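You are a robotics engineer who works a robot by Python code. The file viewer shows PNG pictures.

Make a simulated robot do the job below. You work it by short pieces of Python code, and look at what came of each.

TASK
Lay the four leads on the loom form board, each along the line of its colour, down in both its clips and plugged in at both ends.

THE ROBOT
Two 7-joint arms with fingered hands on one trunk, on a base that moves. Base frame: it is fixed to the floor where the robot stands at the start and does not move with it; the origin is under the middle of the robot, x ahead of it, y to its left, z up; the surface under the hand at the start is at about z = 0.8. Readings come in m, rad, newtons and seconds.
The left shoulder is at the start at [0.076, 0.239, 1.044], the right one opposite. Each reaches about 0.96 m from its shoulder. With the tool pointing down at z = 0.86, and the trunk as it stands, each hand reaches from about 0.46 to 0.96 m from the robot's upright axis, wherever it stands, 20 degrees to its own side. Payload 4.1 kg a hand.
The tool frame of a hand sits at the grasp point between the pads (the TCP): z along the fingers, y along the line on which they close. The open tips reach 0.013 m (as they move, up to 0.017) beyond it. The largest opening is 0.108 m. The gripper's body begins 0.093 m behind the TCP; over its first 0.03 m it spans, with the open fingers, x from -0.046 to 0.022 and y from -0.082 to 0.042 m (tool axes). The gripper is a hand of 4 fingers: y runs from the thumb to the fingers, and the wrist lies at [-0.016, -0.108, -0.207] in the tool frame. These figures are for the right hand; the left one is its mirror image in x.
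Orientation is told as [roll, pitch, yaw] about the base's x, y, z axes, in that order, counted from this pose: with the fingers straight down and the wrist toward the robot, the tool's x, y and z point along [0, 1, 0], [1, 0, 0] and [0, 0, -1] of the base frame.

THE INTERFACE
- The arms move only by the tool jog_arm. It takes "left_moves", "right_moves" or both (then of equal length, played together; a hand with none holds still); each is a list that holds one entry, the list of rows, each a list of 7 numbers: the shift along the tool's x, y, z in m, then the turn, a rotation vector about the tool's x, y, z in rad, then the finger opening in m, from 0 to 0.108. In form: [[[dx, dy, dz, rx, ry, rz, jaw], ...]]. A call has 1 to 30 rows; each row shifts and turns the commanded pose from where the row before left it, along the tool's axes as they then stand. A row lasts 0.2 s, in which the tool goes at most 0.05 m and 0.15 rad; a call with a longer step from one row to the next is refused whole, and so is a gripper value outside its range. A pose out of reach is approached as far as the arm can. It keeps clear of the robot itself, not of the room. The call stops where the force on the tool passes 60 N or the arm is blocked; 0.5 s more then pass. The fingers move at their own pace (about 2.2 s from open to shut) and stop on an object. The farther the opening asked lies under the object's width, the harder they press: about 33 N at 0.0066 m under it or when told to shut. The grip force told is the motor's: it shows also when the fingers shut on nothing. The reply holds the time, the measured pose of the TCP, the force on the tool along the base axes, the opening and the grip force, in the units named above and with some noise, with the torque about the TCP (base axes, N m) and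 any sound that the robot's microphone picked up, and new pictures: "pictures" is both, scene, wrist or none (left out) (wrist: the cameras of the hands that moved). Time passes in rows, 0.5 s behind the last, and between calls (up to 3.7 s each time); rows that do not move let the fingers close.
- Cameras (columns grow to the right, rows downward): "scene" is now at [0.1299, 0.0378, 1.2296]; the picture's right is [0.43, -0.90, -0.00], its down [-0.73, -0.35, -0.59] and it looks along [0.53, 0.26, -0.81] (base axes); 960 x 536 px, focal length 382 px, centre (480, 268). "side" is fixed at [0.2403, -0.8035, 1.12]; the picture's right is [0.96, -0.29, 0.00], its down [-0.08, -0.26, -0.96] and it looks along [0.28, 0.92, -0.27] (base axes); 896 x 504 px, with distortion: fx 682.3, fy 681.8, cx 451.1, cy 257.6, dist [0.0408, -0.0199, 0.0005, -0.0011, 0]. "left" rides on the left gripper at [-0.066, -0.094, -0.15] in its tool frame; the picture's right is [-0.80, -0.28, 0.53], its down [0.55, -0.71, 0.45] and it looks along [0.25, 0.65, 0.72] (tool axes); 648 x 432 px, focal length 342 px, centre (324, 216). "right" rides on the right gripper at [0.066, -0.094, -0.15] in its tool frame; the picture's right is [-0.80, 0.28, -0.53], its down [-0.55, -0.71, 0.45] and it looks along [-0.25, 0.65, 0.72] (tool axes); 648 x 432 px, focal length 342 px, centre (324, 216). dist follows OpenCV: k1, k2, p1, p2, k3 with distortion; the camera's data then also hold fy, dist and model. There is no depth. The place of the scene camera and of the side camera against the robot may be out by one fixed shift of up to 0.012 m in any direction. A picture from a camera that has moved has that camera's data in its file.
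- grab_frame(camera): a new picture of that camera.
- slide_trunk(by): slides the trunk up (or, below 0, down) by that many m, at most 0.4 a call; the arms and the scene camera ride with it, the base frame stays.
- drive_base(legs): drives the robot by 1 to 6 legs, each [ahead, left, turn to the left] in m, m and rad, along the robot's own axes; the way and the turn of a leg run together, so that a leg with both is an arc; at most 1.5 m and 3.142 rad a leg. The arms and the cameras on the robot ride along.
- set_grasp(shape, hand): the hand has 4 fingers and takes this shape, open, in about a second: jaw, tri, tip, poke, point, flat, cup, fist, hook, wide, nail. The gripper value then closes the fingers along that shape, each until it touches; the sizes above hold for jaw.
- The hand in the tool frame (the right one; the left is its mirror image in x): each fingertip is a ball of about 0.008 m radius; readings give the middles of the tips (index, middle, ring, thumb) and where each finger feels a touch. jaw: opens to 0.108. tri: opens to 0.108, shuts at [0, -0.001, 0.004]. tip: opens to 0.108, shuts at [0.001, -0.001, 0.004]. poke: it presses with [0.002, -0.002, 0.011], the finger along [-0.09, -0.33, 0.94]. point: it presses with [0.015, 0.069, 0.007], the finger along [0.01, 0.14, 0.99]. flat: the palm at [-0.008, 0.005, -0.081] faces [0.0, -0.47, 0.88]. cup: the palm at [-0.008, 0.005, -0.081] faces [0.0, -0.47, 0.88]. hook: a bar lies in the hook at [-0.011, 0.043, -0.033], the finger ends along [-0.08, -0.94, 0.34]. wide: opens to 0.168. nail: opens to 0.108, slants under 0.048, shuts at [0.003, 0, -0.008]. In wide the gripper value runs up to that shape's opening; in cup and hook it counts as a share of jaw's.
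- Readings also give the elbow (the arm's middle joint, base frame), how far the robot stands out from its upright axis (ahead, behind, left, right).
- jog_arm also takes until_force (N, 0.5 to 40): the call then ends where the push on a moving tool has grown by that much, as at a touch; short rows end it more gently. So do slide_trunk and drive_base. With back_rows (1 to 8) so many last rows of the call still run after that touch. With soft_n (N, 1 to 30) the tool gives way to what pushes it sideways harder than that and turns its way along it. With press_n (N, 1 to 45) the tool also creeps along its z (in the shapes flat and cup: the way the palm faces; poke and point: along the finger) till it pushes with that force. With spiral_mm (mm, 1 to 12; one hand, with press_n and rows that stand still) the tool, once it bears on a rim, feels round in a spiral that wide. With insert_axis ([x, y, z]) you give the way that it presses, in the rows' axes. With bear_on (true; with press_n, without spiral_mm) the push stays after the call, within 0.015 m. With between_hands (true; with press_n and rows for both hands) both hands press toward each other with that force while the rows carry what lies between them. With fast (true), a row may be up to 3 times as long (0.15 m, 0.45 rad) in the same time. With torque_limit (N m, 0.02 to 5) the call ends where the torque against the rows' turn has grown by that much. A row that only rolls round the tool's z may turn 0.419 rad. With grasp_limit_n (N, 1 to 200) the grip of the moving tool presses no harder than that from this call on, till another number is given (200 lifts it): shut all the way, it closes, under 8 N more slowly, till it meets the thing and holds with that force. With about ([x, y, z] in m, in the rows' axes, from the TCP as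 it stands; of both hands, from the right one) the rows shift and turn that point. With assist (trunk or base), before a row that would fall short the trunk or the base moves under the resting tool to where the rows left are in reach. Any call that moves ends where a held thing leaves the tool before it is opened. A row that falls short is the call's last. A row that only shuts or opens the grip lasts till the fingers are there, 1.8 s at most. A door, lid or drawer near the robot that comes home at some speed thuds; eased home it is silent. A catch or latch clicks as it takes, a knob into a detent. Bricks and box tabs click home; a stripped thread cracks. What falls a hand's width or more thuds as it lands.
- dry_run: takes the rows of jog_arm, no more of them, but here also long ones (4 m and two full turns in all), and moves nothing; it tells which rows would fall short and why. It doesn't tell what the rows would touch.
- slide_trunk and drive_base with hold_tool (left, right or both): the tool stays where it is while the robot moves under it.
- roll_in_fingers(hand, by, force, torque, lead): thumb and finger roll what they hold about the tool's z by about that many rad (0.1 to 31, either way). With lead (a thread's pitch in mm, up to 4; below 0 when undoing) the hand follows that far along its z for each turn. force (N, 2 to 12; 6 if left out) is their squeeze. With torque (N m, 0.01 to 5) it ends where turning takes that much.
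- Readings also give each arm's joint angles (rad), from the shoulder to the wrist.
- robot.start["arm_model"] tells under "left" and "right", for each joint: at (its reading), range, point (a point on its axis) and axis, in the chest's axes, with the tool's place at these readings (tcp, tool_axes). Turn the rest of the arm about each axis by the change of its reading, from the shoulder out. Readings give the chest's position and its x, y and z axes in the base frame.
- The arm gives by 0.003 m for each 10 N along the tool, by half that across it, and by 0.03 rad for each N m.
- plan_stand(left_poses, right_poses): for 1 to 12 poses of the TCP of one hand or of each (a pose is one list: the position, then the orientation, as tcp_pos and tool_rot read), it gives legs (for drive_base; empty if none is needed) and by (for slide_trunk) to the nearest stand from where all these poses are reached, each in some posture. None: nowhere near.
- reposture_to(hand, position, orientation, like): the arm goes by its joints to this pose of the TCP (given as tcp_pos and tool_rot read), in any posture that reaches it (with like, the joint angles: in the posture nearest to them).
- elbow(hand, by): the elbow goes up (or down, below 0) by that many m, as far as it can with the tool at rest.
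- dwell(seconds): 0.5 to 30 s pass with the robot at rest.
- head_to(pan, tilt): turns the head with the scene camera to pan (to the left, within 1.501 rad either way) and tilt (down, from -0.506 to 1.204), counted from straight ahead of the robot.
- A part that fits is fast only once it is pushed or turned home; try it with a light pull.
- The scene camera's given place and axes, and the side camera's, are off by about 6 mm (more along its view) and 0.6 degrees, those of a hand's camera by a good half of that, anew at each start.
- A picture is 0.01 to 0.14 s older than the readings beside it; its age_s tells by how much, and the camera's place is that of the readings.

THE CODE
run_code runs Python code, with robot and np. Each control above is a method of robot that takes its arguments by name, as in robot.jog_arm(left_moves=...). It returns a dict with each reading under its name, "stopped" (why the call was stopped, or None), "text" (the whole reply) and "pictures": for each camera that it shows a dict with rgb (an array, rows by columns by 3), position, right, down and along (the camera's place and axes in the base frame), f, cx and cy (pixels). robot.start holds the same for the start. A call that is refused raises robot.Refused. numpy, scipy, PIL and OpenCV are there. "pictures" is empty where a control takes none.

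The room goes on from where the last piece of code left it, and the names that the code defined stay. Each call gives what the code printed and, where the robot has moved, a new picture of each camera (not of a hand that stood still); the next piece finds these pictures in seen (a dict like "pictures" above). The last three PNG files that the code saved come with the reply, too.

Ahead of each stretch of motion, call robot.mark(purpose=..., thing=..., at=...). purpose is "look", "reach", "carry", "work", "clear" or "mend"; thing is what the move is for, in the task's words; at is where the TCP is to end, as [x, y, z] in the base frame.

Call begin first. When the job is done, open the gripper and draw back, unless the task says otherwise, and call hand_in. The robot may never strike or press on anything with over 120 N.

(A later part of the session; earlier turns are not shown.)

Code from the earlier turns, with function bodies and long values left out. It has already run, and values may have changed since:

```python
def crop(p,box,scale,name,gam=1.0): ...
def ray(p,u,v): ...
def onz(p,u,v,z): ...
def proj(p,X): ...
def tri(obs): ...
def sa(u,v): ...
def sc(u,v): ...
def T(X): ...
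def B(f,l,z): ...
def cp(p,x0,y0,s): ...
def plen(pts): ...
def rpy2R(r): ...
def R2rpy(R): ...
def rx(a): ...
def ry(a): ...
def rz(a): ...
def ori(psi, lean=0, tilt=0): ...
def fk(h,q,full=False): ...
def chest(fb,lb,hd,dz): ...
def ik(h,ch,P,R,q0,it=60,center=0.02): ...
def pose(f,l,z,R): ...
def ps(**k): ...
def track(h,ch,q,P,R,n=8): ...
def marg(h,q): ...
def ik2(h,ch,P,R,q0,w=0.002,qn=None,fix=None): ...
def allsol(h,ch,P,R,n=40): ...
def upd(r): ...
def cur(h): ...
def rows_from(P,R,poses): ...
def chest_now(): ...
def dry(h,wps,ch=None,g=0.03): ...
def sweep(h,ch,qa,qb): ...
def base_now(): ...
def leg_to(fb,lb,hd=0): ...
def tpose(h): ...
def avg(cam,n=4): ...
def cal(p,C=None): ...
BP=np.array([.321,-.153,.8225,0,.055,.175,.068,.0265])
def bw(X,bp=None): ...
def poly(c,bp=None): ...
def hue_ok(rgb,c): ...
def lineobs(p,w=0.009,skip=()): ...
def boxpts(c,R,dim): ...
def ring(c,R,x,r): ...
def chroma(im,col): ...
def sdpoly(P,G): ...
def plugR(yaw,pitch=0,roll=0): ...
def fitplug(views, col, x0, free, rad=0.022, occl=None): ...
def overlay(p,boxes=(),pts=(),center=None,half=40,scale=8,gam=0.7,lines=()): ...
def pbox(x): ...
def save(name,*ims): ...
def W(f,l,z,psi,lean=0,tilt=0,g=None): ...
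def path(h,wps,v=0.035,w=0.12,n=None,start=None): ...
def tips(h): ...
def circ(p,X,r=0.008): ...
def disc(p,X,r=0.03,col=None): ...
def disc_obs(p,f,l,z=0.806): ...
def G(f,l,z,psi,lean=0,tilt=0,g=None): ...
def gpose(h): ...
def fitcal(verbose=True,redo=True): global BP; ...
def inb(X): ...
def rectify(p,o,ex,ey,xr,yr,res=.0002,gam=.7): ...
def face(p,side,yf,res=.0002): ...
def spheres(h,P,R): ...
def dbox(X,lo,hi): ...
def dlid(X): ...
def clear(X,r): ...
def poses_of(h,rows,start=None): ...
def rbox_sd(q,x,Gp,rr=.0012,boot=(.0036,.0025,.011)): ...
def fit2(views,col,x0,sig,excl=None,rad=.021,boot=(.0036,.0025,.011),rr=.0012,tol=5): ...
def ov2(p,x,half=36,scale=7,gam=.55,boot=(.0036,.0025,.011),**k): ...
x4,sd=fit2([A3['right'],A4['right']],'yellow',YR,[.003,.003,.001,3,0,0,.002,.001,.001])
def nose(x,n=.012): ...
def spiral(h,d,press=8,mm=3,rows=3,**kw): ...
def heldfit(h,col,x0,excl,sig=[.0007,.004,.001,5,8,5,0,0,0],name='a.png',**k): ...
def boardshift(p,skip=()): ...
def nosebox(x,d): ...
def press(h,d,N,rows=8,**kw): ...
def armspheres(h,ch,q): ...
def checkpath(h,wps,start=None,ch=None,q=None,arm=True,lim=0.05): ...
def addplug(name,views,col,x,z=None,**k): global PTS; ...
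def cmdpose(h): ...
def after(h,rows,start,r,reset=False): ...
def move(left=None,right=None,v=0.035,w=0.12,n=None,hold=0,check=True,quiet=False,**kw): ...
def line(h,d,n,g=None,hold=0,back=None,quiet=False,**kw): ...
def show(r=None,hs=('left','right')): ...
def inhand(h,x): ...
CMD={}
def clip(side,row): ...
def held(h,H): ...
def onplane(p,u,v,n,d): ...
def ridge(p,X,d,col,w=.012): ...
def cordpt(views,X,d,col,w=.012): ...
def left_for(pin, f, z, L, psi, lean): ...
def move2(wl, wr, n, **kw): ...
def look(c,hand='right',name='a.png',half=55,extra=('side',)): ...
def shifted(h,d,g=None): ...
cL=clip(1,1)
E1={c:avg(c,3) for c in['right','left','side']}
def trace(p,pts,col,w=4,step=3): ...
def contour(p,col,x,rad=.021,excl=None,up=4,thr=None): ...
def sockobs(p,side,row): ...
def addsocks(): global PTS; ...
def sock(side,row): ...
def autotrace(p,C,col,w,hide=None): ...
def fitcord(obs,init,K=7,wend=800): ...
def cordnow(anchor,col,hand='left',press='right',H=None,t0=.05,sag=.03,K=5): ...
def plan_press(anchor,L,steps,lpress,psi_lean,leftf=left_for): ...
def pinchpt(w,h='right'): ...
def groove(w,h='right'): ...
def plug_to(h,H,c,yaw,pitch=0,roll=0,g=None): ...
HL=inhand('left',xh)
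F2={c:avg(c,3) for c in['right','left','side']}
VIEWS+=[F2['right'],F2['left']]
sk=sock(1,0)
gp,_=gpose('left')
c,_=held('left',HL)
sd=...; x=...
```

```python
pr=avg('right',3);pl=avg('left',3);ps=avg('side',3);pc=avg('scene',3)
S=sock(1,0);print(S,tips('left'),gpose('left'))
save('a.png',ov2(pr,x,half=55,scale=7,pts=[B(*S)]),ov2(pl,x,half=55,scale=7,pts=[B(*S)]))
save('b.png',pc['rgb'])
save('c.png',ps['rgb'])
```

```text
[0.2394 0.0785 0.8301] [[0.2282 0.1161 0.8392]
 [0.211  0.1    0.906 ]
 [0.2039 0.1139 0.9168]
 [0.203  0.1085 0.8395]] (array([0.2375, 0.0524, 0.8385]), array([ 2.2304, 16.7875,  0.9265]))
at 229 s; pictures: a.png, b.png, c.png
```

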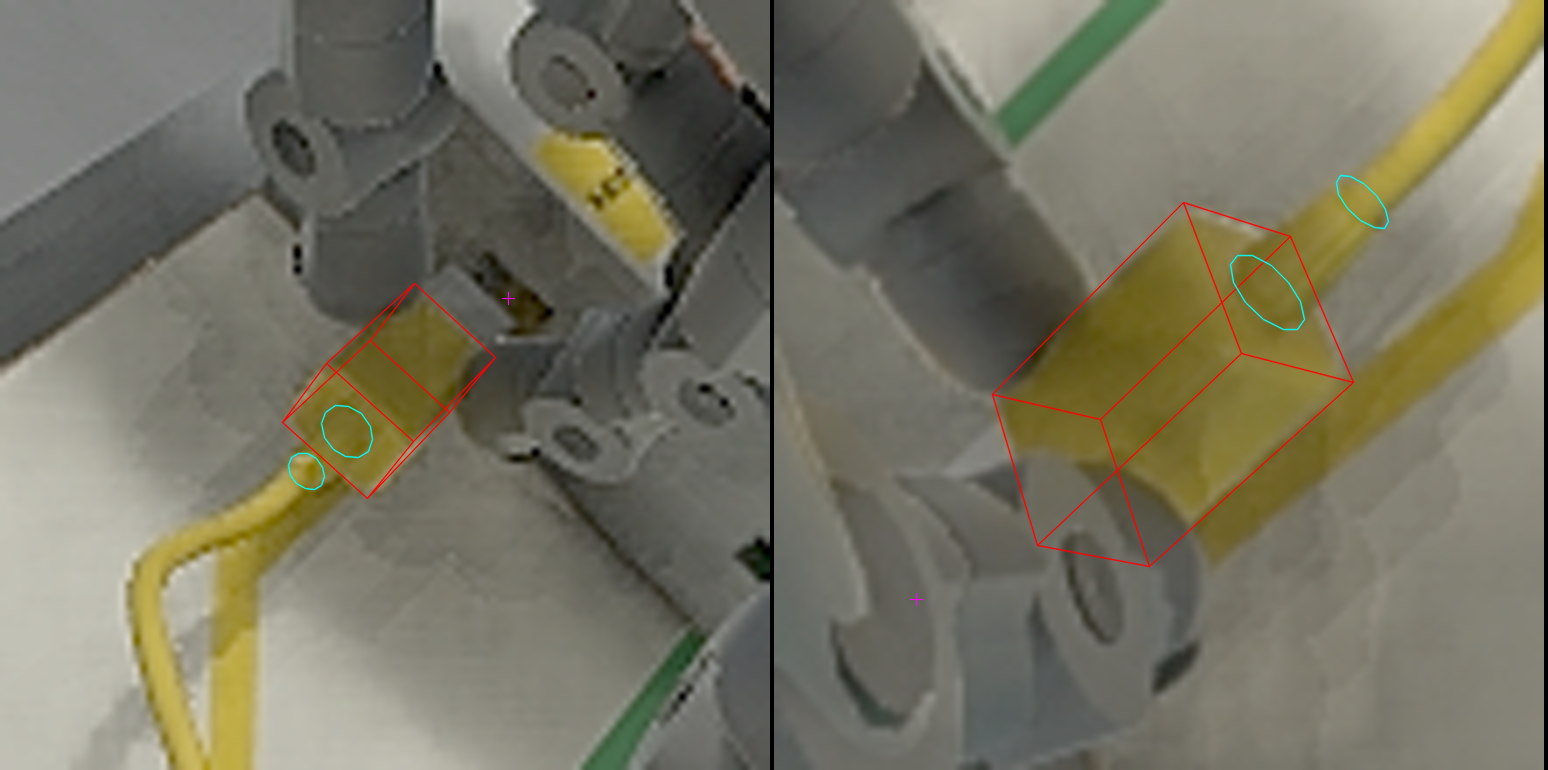

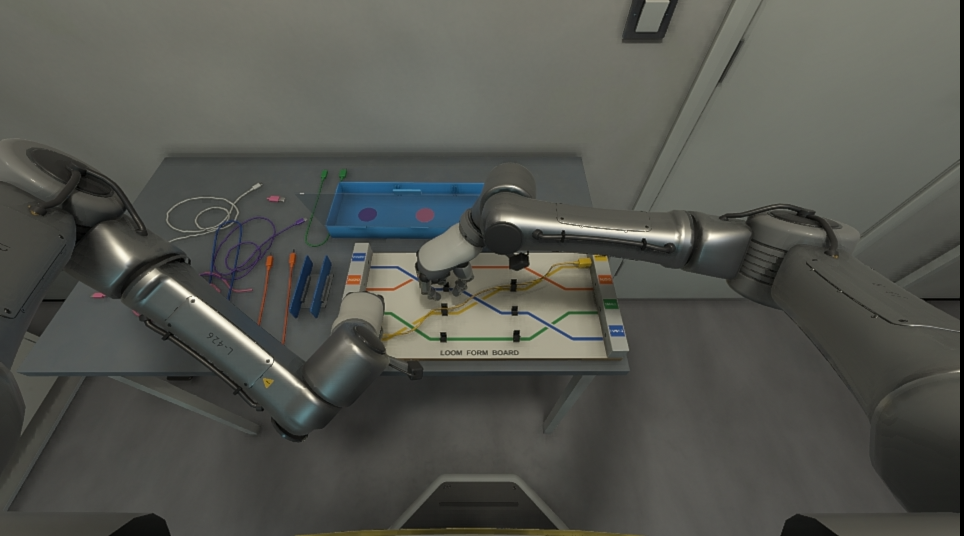

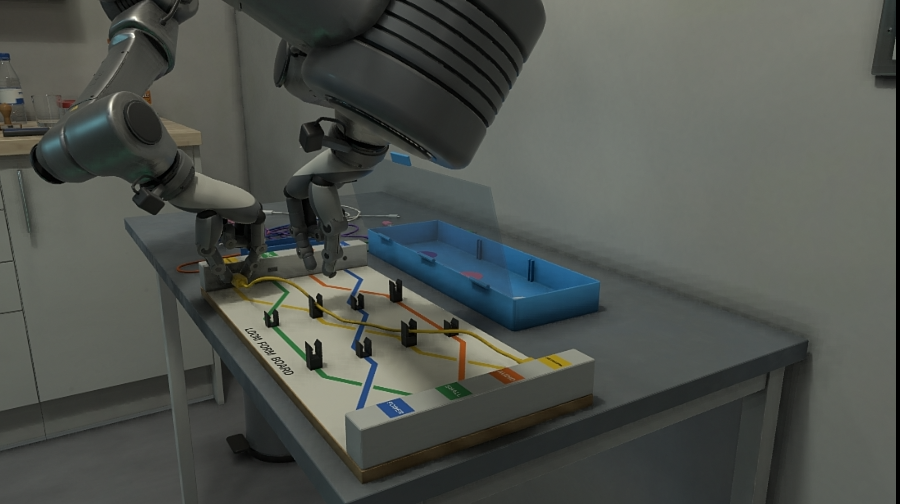

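```python
HL=inhand('left',x)
robot.mark(purpose='work',thing='yellow lead, left plug into its socket',at=[float(v) for v in cur('left')[0]+B(0.0013,0.021,0)])
w1=plug_to('left',HL,(0.2395,0.0505,0.8305),90.5,-0.5,-1.5)
w2=plug_to('left',HL,(0.2395,0.0605,0.8305),90.5,-0.5,-1.5)
r=move(left=[w1,w2],v=0.003,until_force=3.5)
pr=avg('right',3);pl=avg('left',3)
c,_=held('left',HL);xx=x.copy();xx[:3]=c;xx[3:6]=[90.5,-.5,-1.5];print(c)
save('a.png',ov2(pr,xx,half=55,scale=7,pts=[B(*S)]),ov2(pl,xx,half=55,scale=7,pts=[B(*S)]))
```

```text
STOPPED stopped in row 8 (left hand): the force on the tool changed by as much as was asked; the comman
{'left_touch': [[-0.0007, 0.0083, 0.0037], None, None, [-0.0007, -0.0069, 0.0033]]}
left G [0.239  0.0651 0.8362] [ 0.9 17.5  0.2] F [ 0.1 -2.1 -0.5] w 0.0119 gf 26.5 q [ 1.08  0.83 -2.19  2.29  0.02 -1.67  2.11] elb [0.19 0.3  1.2 ]
[0.2393 0.0574 0.8288]
at 231 s; pictures: scene, left, side, a.png
```

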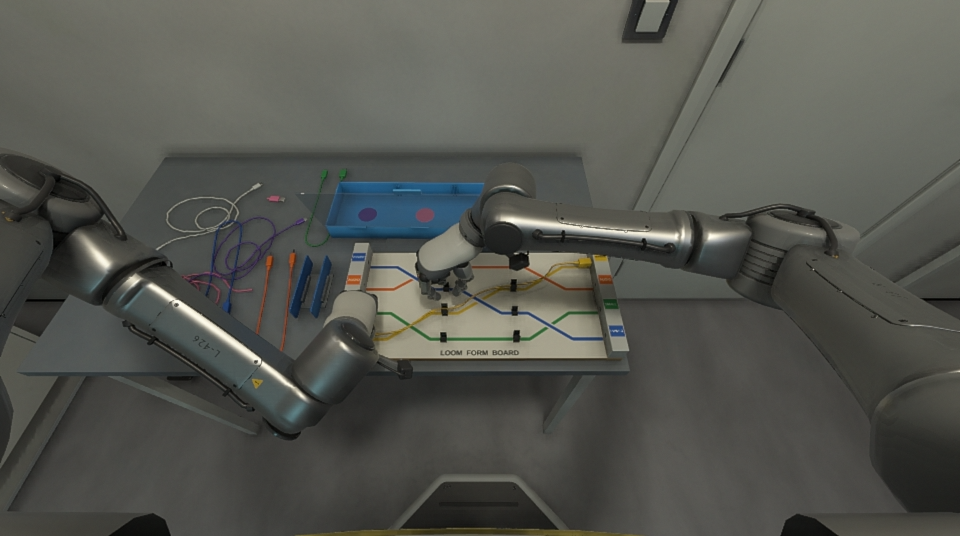

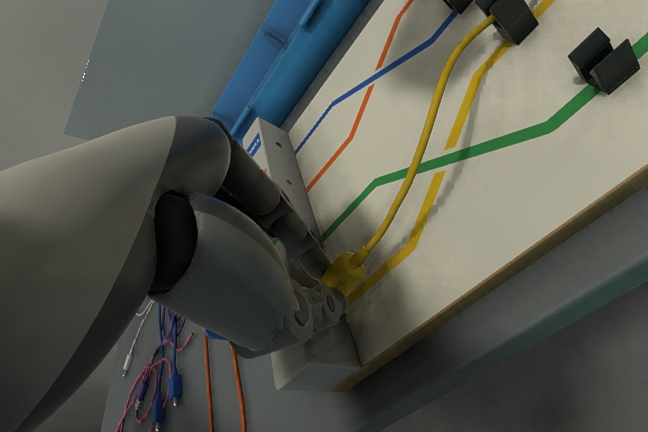

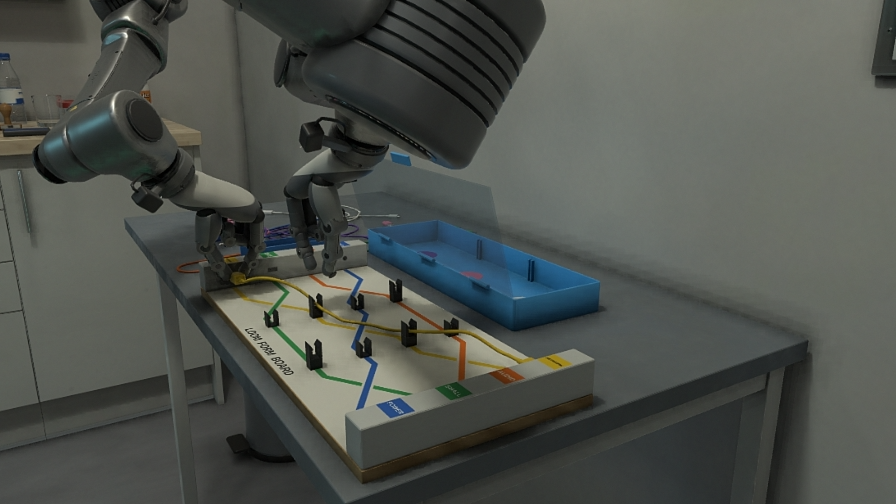

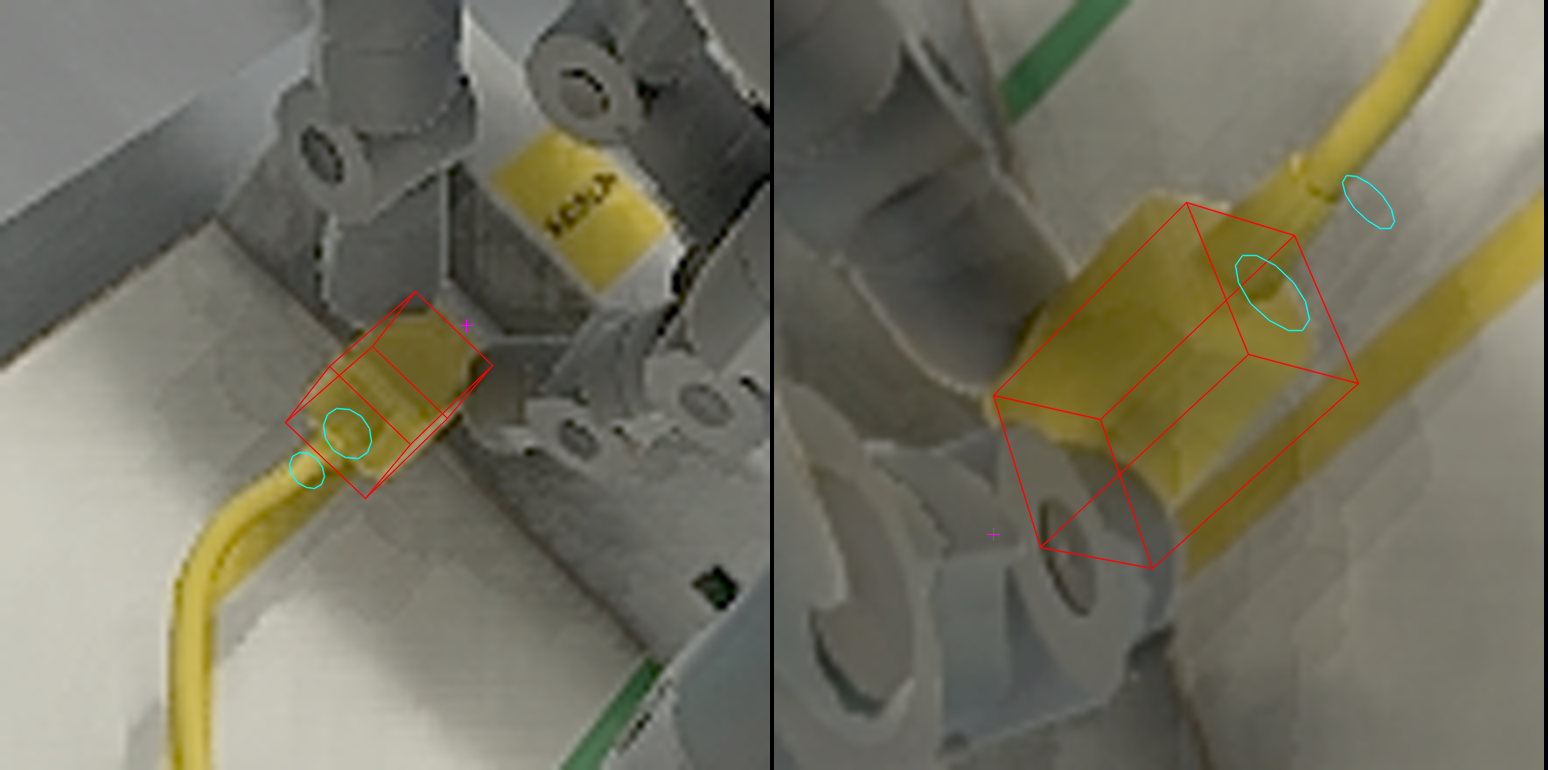

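```python
pl['excl']=E1['left']['excl'];print(pl['excl'])
pr['excl']=None
xx[4]=-10
x2,sd=fit2([pr,pl],'yellow',xx,[.002,.003,.003,8,15,10,0,0,0]);print(x2,sd,nose(x2),nose(x2,0))
save('a.png',ov2(pr,x2,half=40,scale=10,pts=[B(*S)]),ov2(pl,x2,half=50,scale=8,pts=[B(*S)]))
ps=avg('side',4)
save('b.png',ov2(ps,x2,half=30,scale=14,pts=[B(*S)]),overlay(pr,center=B(*S),half=30,scale=14,gam=.5))
```

```text
[(300, 270), (316, 277), (322, 287), (336, 288), (344, 296), (346, 330), (300, 330)]
[ 0.2397  0.0565  0.8316 89.3153 -8.8987 -2.0988  0.025   0.0143  0.0117] [0.0002 0.0002 0.0002 0.9363 0.9087 2.0463 0.     0.     0.    ] [0.2399 0.0807 0.8278] [0.2398 0.0688 0.8297]
at 231 s; pictures: a.png, b.png
```

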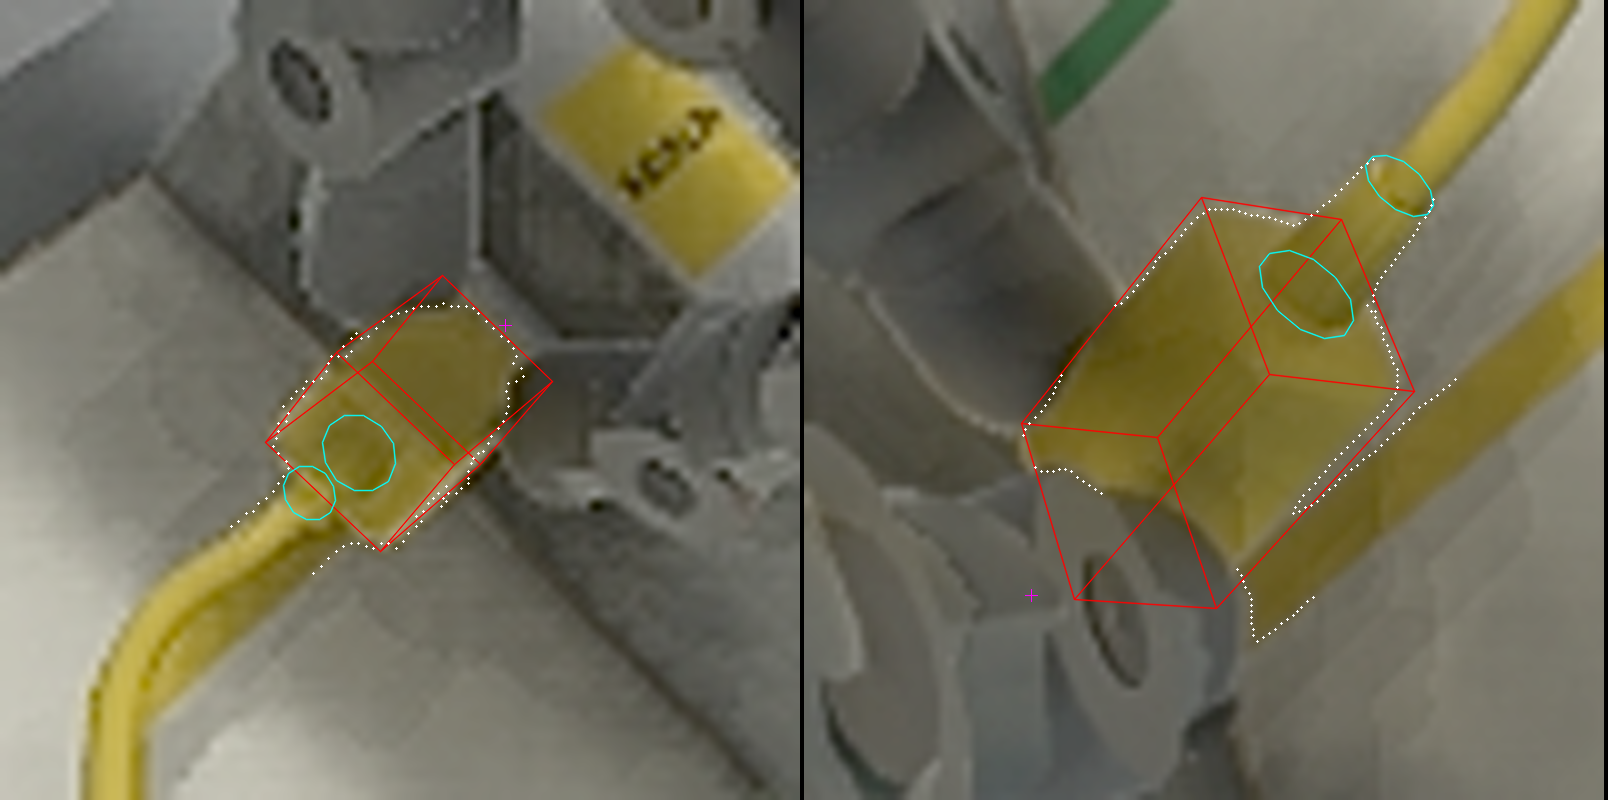

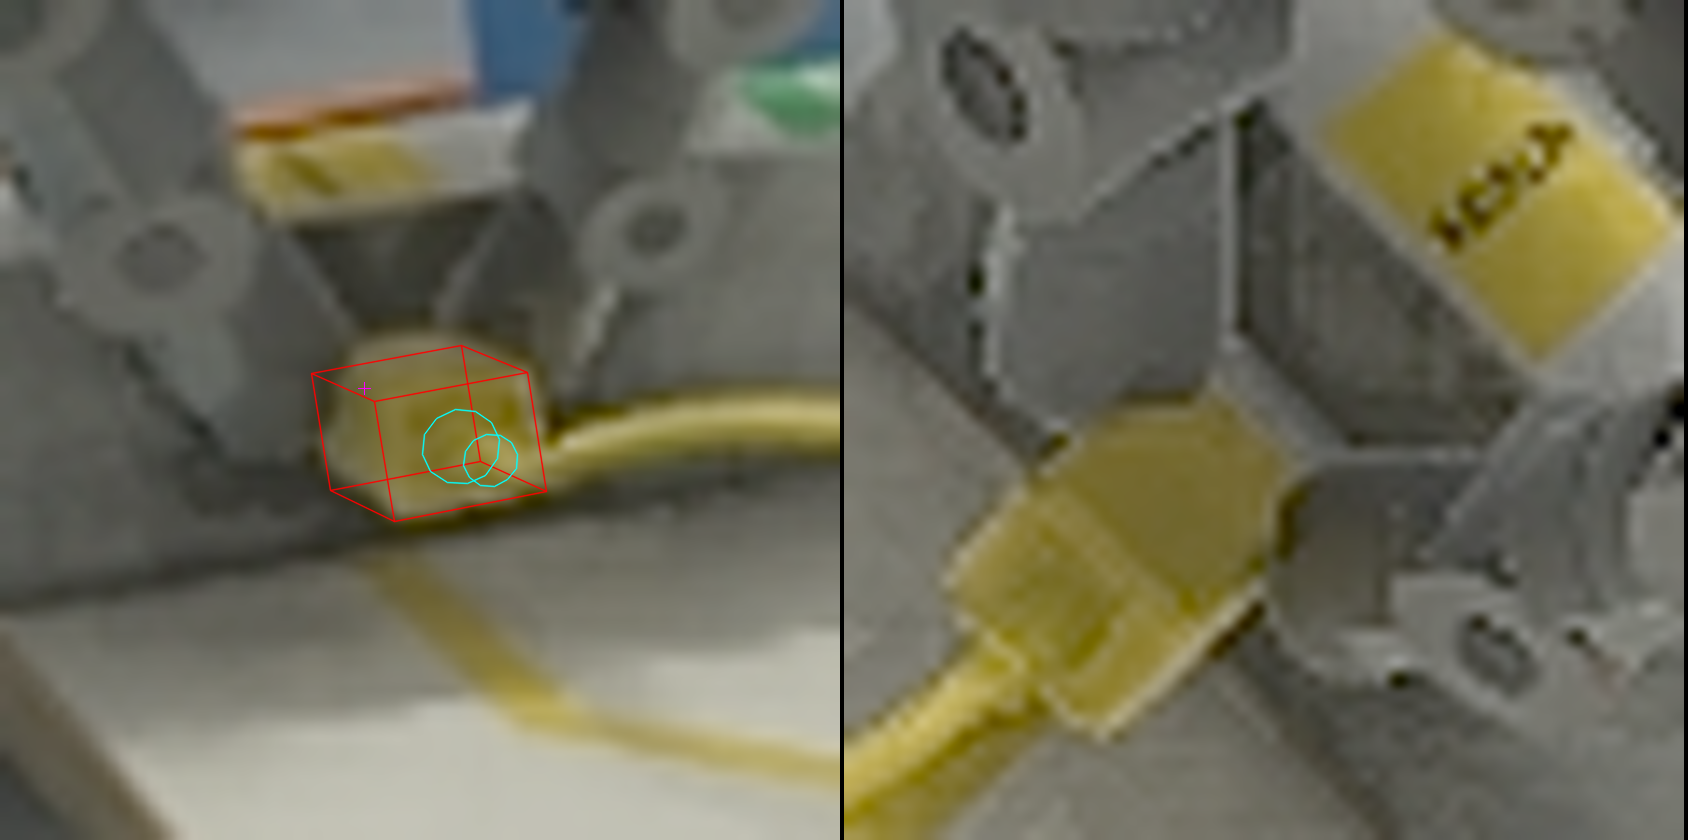

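```python
HL=inhand('left',x2);CMD['left']=None
robot.mark(purpose='mend',thing='yellow lead, left plug: level it before the socket',at=[float(v) for v in cur('left')[0]])
w1=plug_to('left',HL,(0.2396,0.0525,0.8305),90,0.5,-1.5)
r=move(left=[w1],v=0.003,w=0.05,hold=2)
def both(x0,sig=[.002,.003,.003,8,15,10,0,0,0],col='yellow',S=None,**k):
    pr=avg('right',3);pl=avg('left',3);pl['excl']=E1['left']['excl']
    x2,sd=fit2([pr,pl],col,x0,sig,**k);print('plug',x2[:6],'nose',nose(x2,.010),'front',nose(x2,0))
    pts=[B(*nose(x2,.010))]+([B(*S)] if S is not None else [])
    save('a.png',ov2(pr,x2,half=40,scale=10,pts=pts),ov2(pl,x2,half=50,scale=8,pts=pts));return x2,pr,pl
xx=x2.copy();xx[:3]=held('left',HL)[0];xx[3:6]=[90,.5,-1.5];print(xx[:3])
x3,pr,pl=both(xx,S=S)
save('b.png',overlay(pr,center=B(*S),half=30,scale=14,gam=.5))
```

```text
{'left_touch': [[-0.0013, 0.0078, 0.0039], None, None, [-0.0003, -0.0067, 0.0031]]}
left G [0.2368 0.0619 0.8379] [ 1.5 27.  -0.1] F [-0.  -0.5  0. ] w 0.0122 gf 14.1 q [ 1.08  0.72 -2.16  2.26  0.17 -1.84  2.05] elb [0.21 0.26 1.19]
[0.2375 0.0542 0.832 ]
plug [ 0.2379  0.0534  0.8318 89.3371  3.465  -0.9727] nose [0.2382 0.0759 0.8332] front [0.2381 0.0659 0.8326]
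at 233 s; pictures: scene, left, side, a.png, b.png
```

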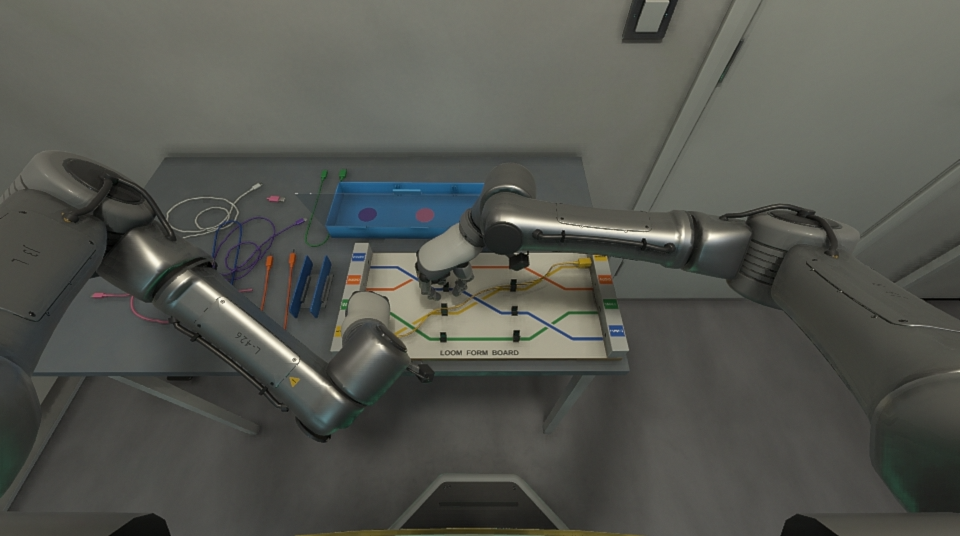

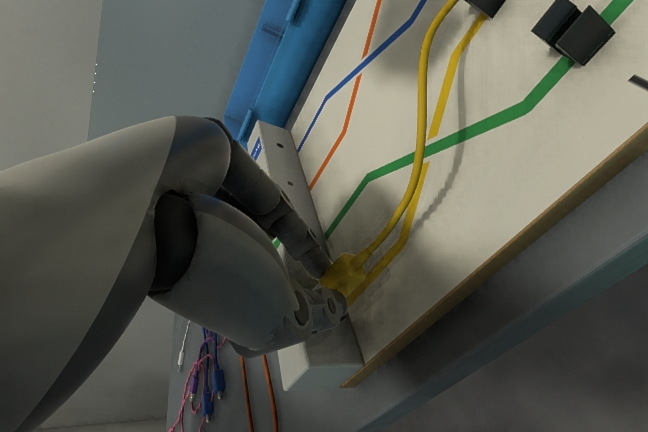

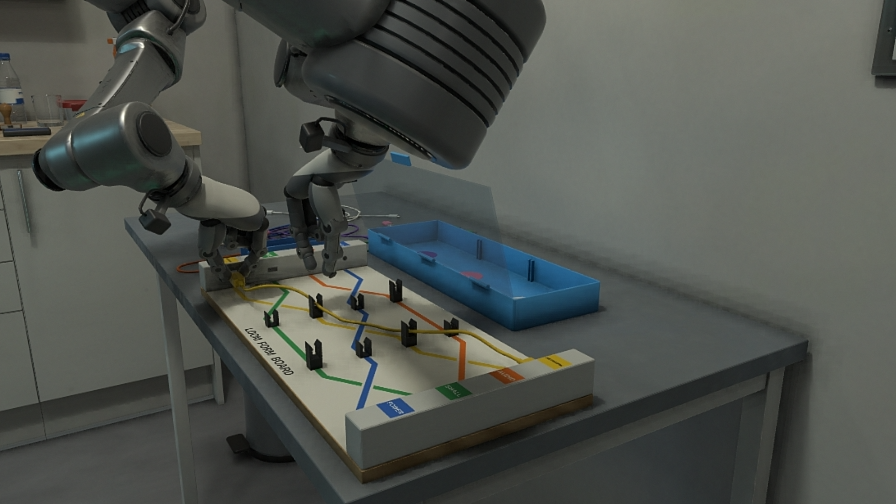

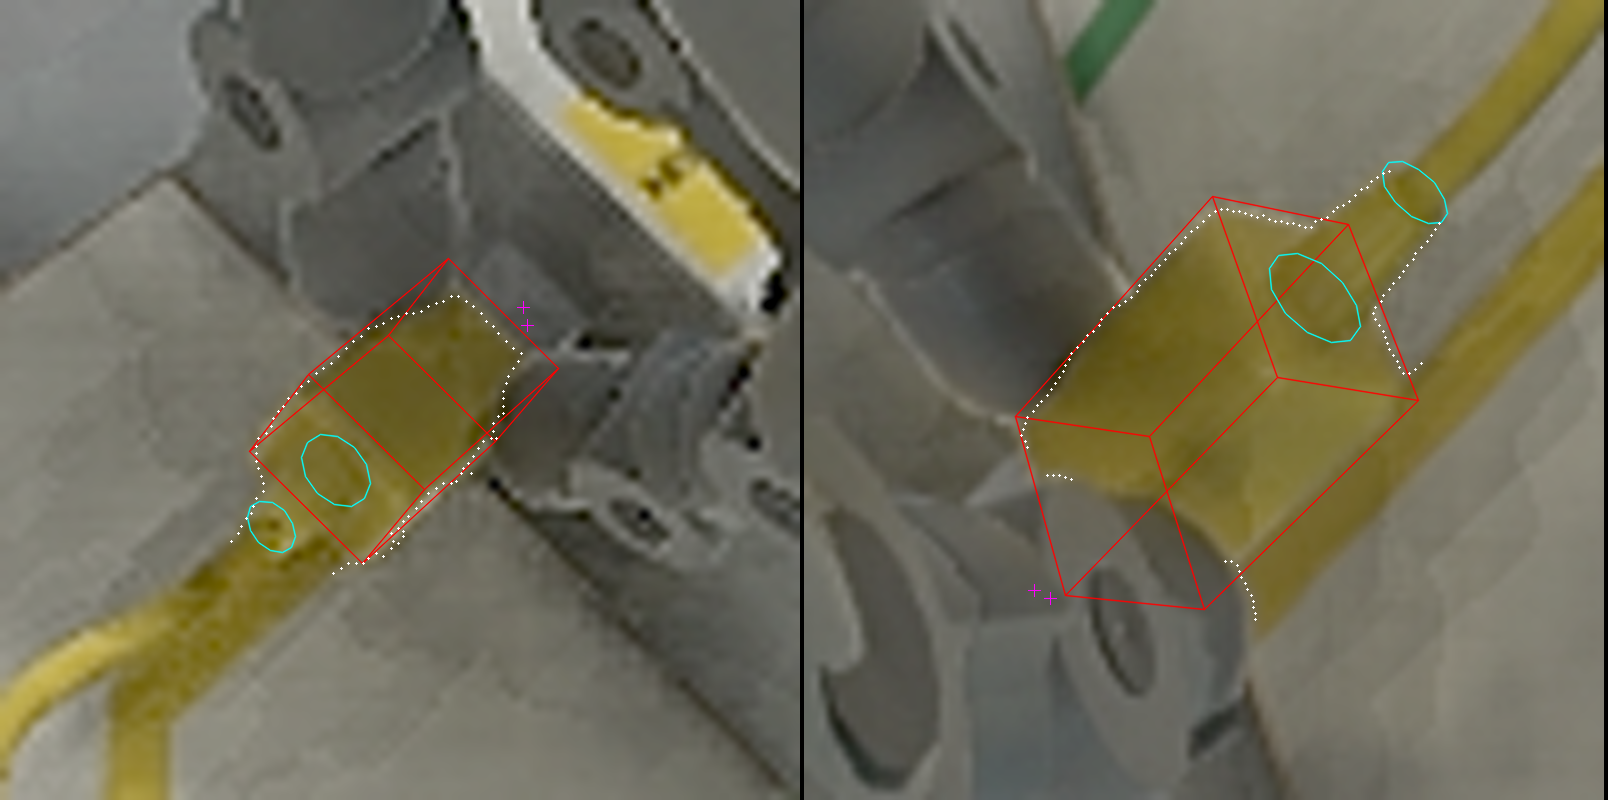

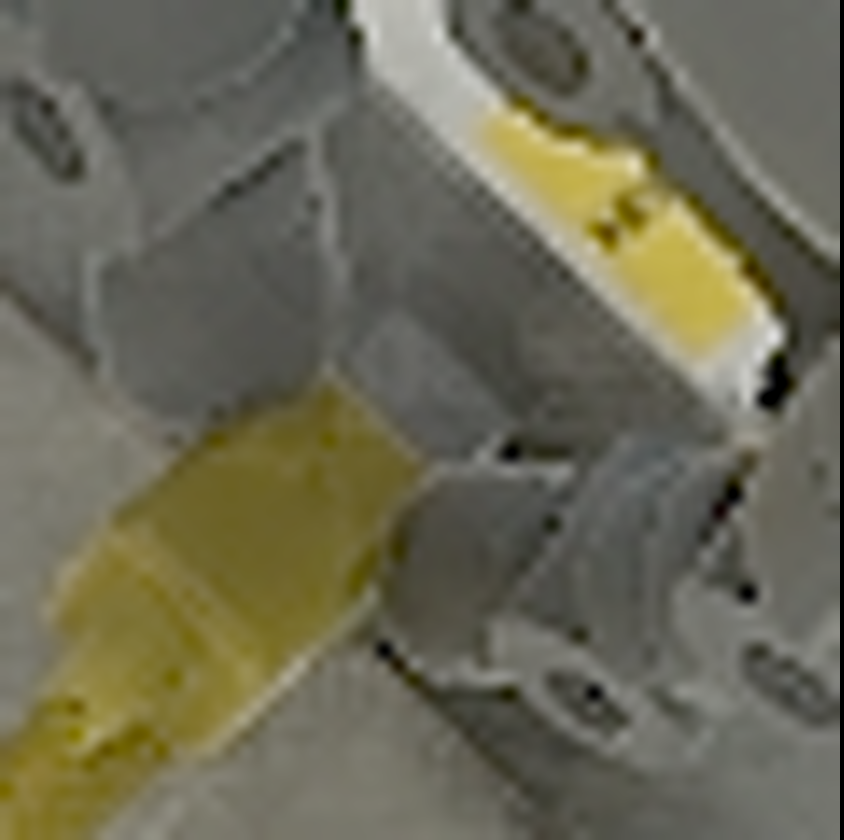

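```python
q=cal(pr);print(T(q['position']),np.linalg.norm(q['position']-B(*S)))
def onl(p,u,v,l):
    o,d=ray(p,u,v);o=T(o);d=T(d);return o+d*(l-o[1])/d[1]
# hole corners seen in the first picture of this context (same camera pose)
uv=proj(q,B(0.2381,0.0447,0.8312));x0,y0=int(uv[0]-55),int(uv[1]-55)
for a in[(487,253),(553,318),(535,338),(470,270)]:
    print('hole',onl(q,x0+(a[0]+.5)/7-.5,y0+(a[1]+.5)/7-.5,.0785))
uv=proj(q,B(*S));x0,y0=int(uv[0]-30),int(uv[1]-30)
for a in[(400,313),(515,425),(335,375),(430,462)]:
    print('nose',[np.round(onl(q,x0+(a[0]+.5)/14-.5,y0+(a[1]+.5)/14-.5,l),4) for l in(.066,.074,.076,.0785)])
pr=avg('right',8)
def rect(c,w,h): return np.array([B(c[0]+a*w/2,c[1],c[2]+b*h/2) for a,b in[(-1,-1),(1,-1),(1,1),(-1,1),(-1,-1)]])
a=overlay(pr,center=B(*S),half=24,scale=18,gam=1,lines=[rect(S,.0122,.0085)])
b=overlay(pr,center=B(*S),half=24,scale=18,gam=1);b=np.clip((b.astype(float)-10)*4,0,255).astype(np.uint8)
save('a.png',np.clip((a.astype(float)-10)*4,0,255).astype(np.uint8),b)
```

```text
[ 0.2588 -0.2013  1.0301] 0.34451448710154065
hole [0.2326 0.0785 0.8336]
hole [0.2453 0.0785 0.8338]
hole [0.2453 0.0785 0.8293]
hole [0.2323 0.0785 0.8296]
nose [array([0.2339, 0.066 , 0.8438]), array([0.2332, 0.074 , 0.8382]), array([0.233 , 0.076 , 0.8368]), array([0.2328, 0.0785, 0.8351])]
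nose [array([0.2444, 0.066 , 0.844 ]), array([0.244 , 0.074 , 0.8385]), array([0.2439, 0.076 , 0.8371]), array([0.2438, 0.0785, 0.8353])]
nose [array([0.2333, 0.066 , 0.8366]), array([0.2326, 0.074 , 0.8308]), array([0.2324, 0.076 , 0.8294]), array([0.2321, 0.0785, 0.8275])]
nose [array([0.2419, 0.066 , 0.8371]), array([0.2414, 0.074 , 0.8313]), array([0.2412, 0.076 , 0.8299]), array([0.2411, 0.0785, 0.8281])]
at 233 s; pictures: a.png
```

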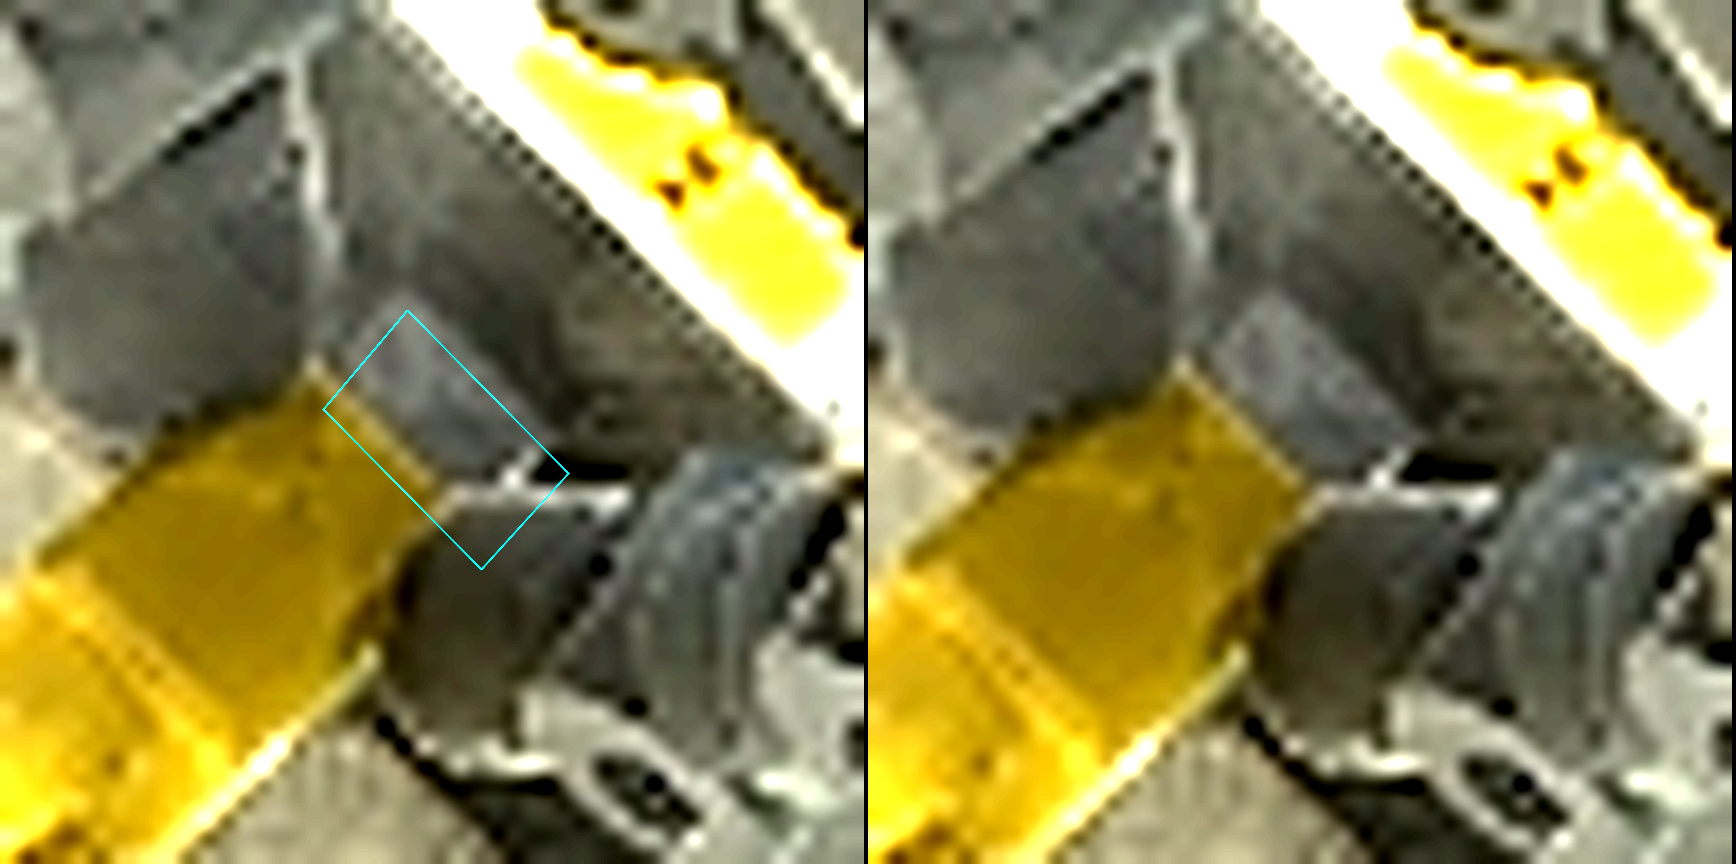

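```python
robot.mark(purpose='work',thing='yellow lead, left plug into its socket',at=[float(v) for v in cur('left')[0]+B(0.0008,0.012,-.003)])
HL=inhand('left',x3)
r=line('left',(0.0008,0.0,-0.0028),2,hold=2)
xx=x3.copy();xx[:3]=held('left',HL)[0];print(xx[:3])
x3,pr,pl=both(xx,S=S)
pr=avg('right',6)
hole=rect([.2389,.0785,.8296],.0128,.0082)
def enh(a,k=4): return np.clip((a.astype(float)-10)*k,0,255).astype(np.uint8)
save('b.png',enh(overlay(pr,center=B(*S),half=24,scale=18,gam=1,lines=[hole])),enh(overlay(pr,center=B(*S),half=24,scale=18,gam=1)))
```

```text
{'left_touch': [[-0.0014, 0.0083, 0.0035], None, None, [0.0001, -0.0076, 0.0034]]}
left G [0.2397 0.0598 0.8347] [ 1.5 27.  -0.1] F [-0.4 -0.  -0.2] w 0.0122 gf 14.3 q [ 1.08  0.72 -2.16  2.25  0.17 -1.84  2.05] elb [0.21 0.26 1.18]
[0.2409 0.0513 0.8286]
plug [ 0.2388  0.0528  0.828  90.2726  5.0075 -0.5609] nose [0.2387 0.0753 0.8299] front [0.2387 0.0653 0.829 ]
at 234 s; pictures: scene, left, side, a.png, b.png
```

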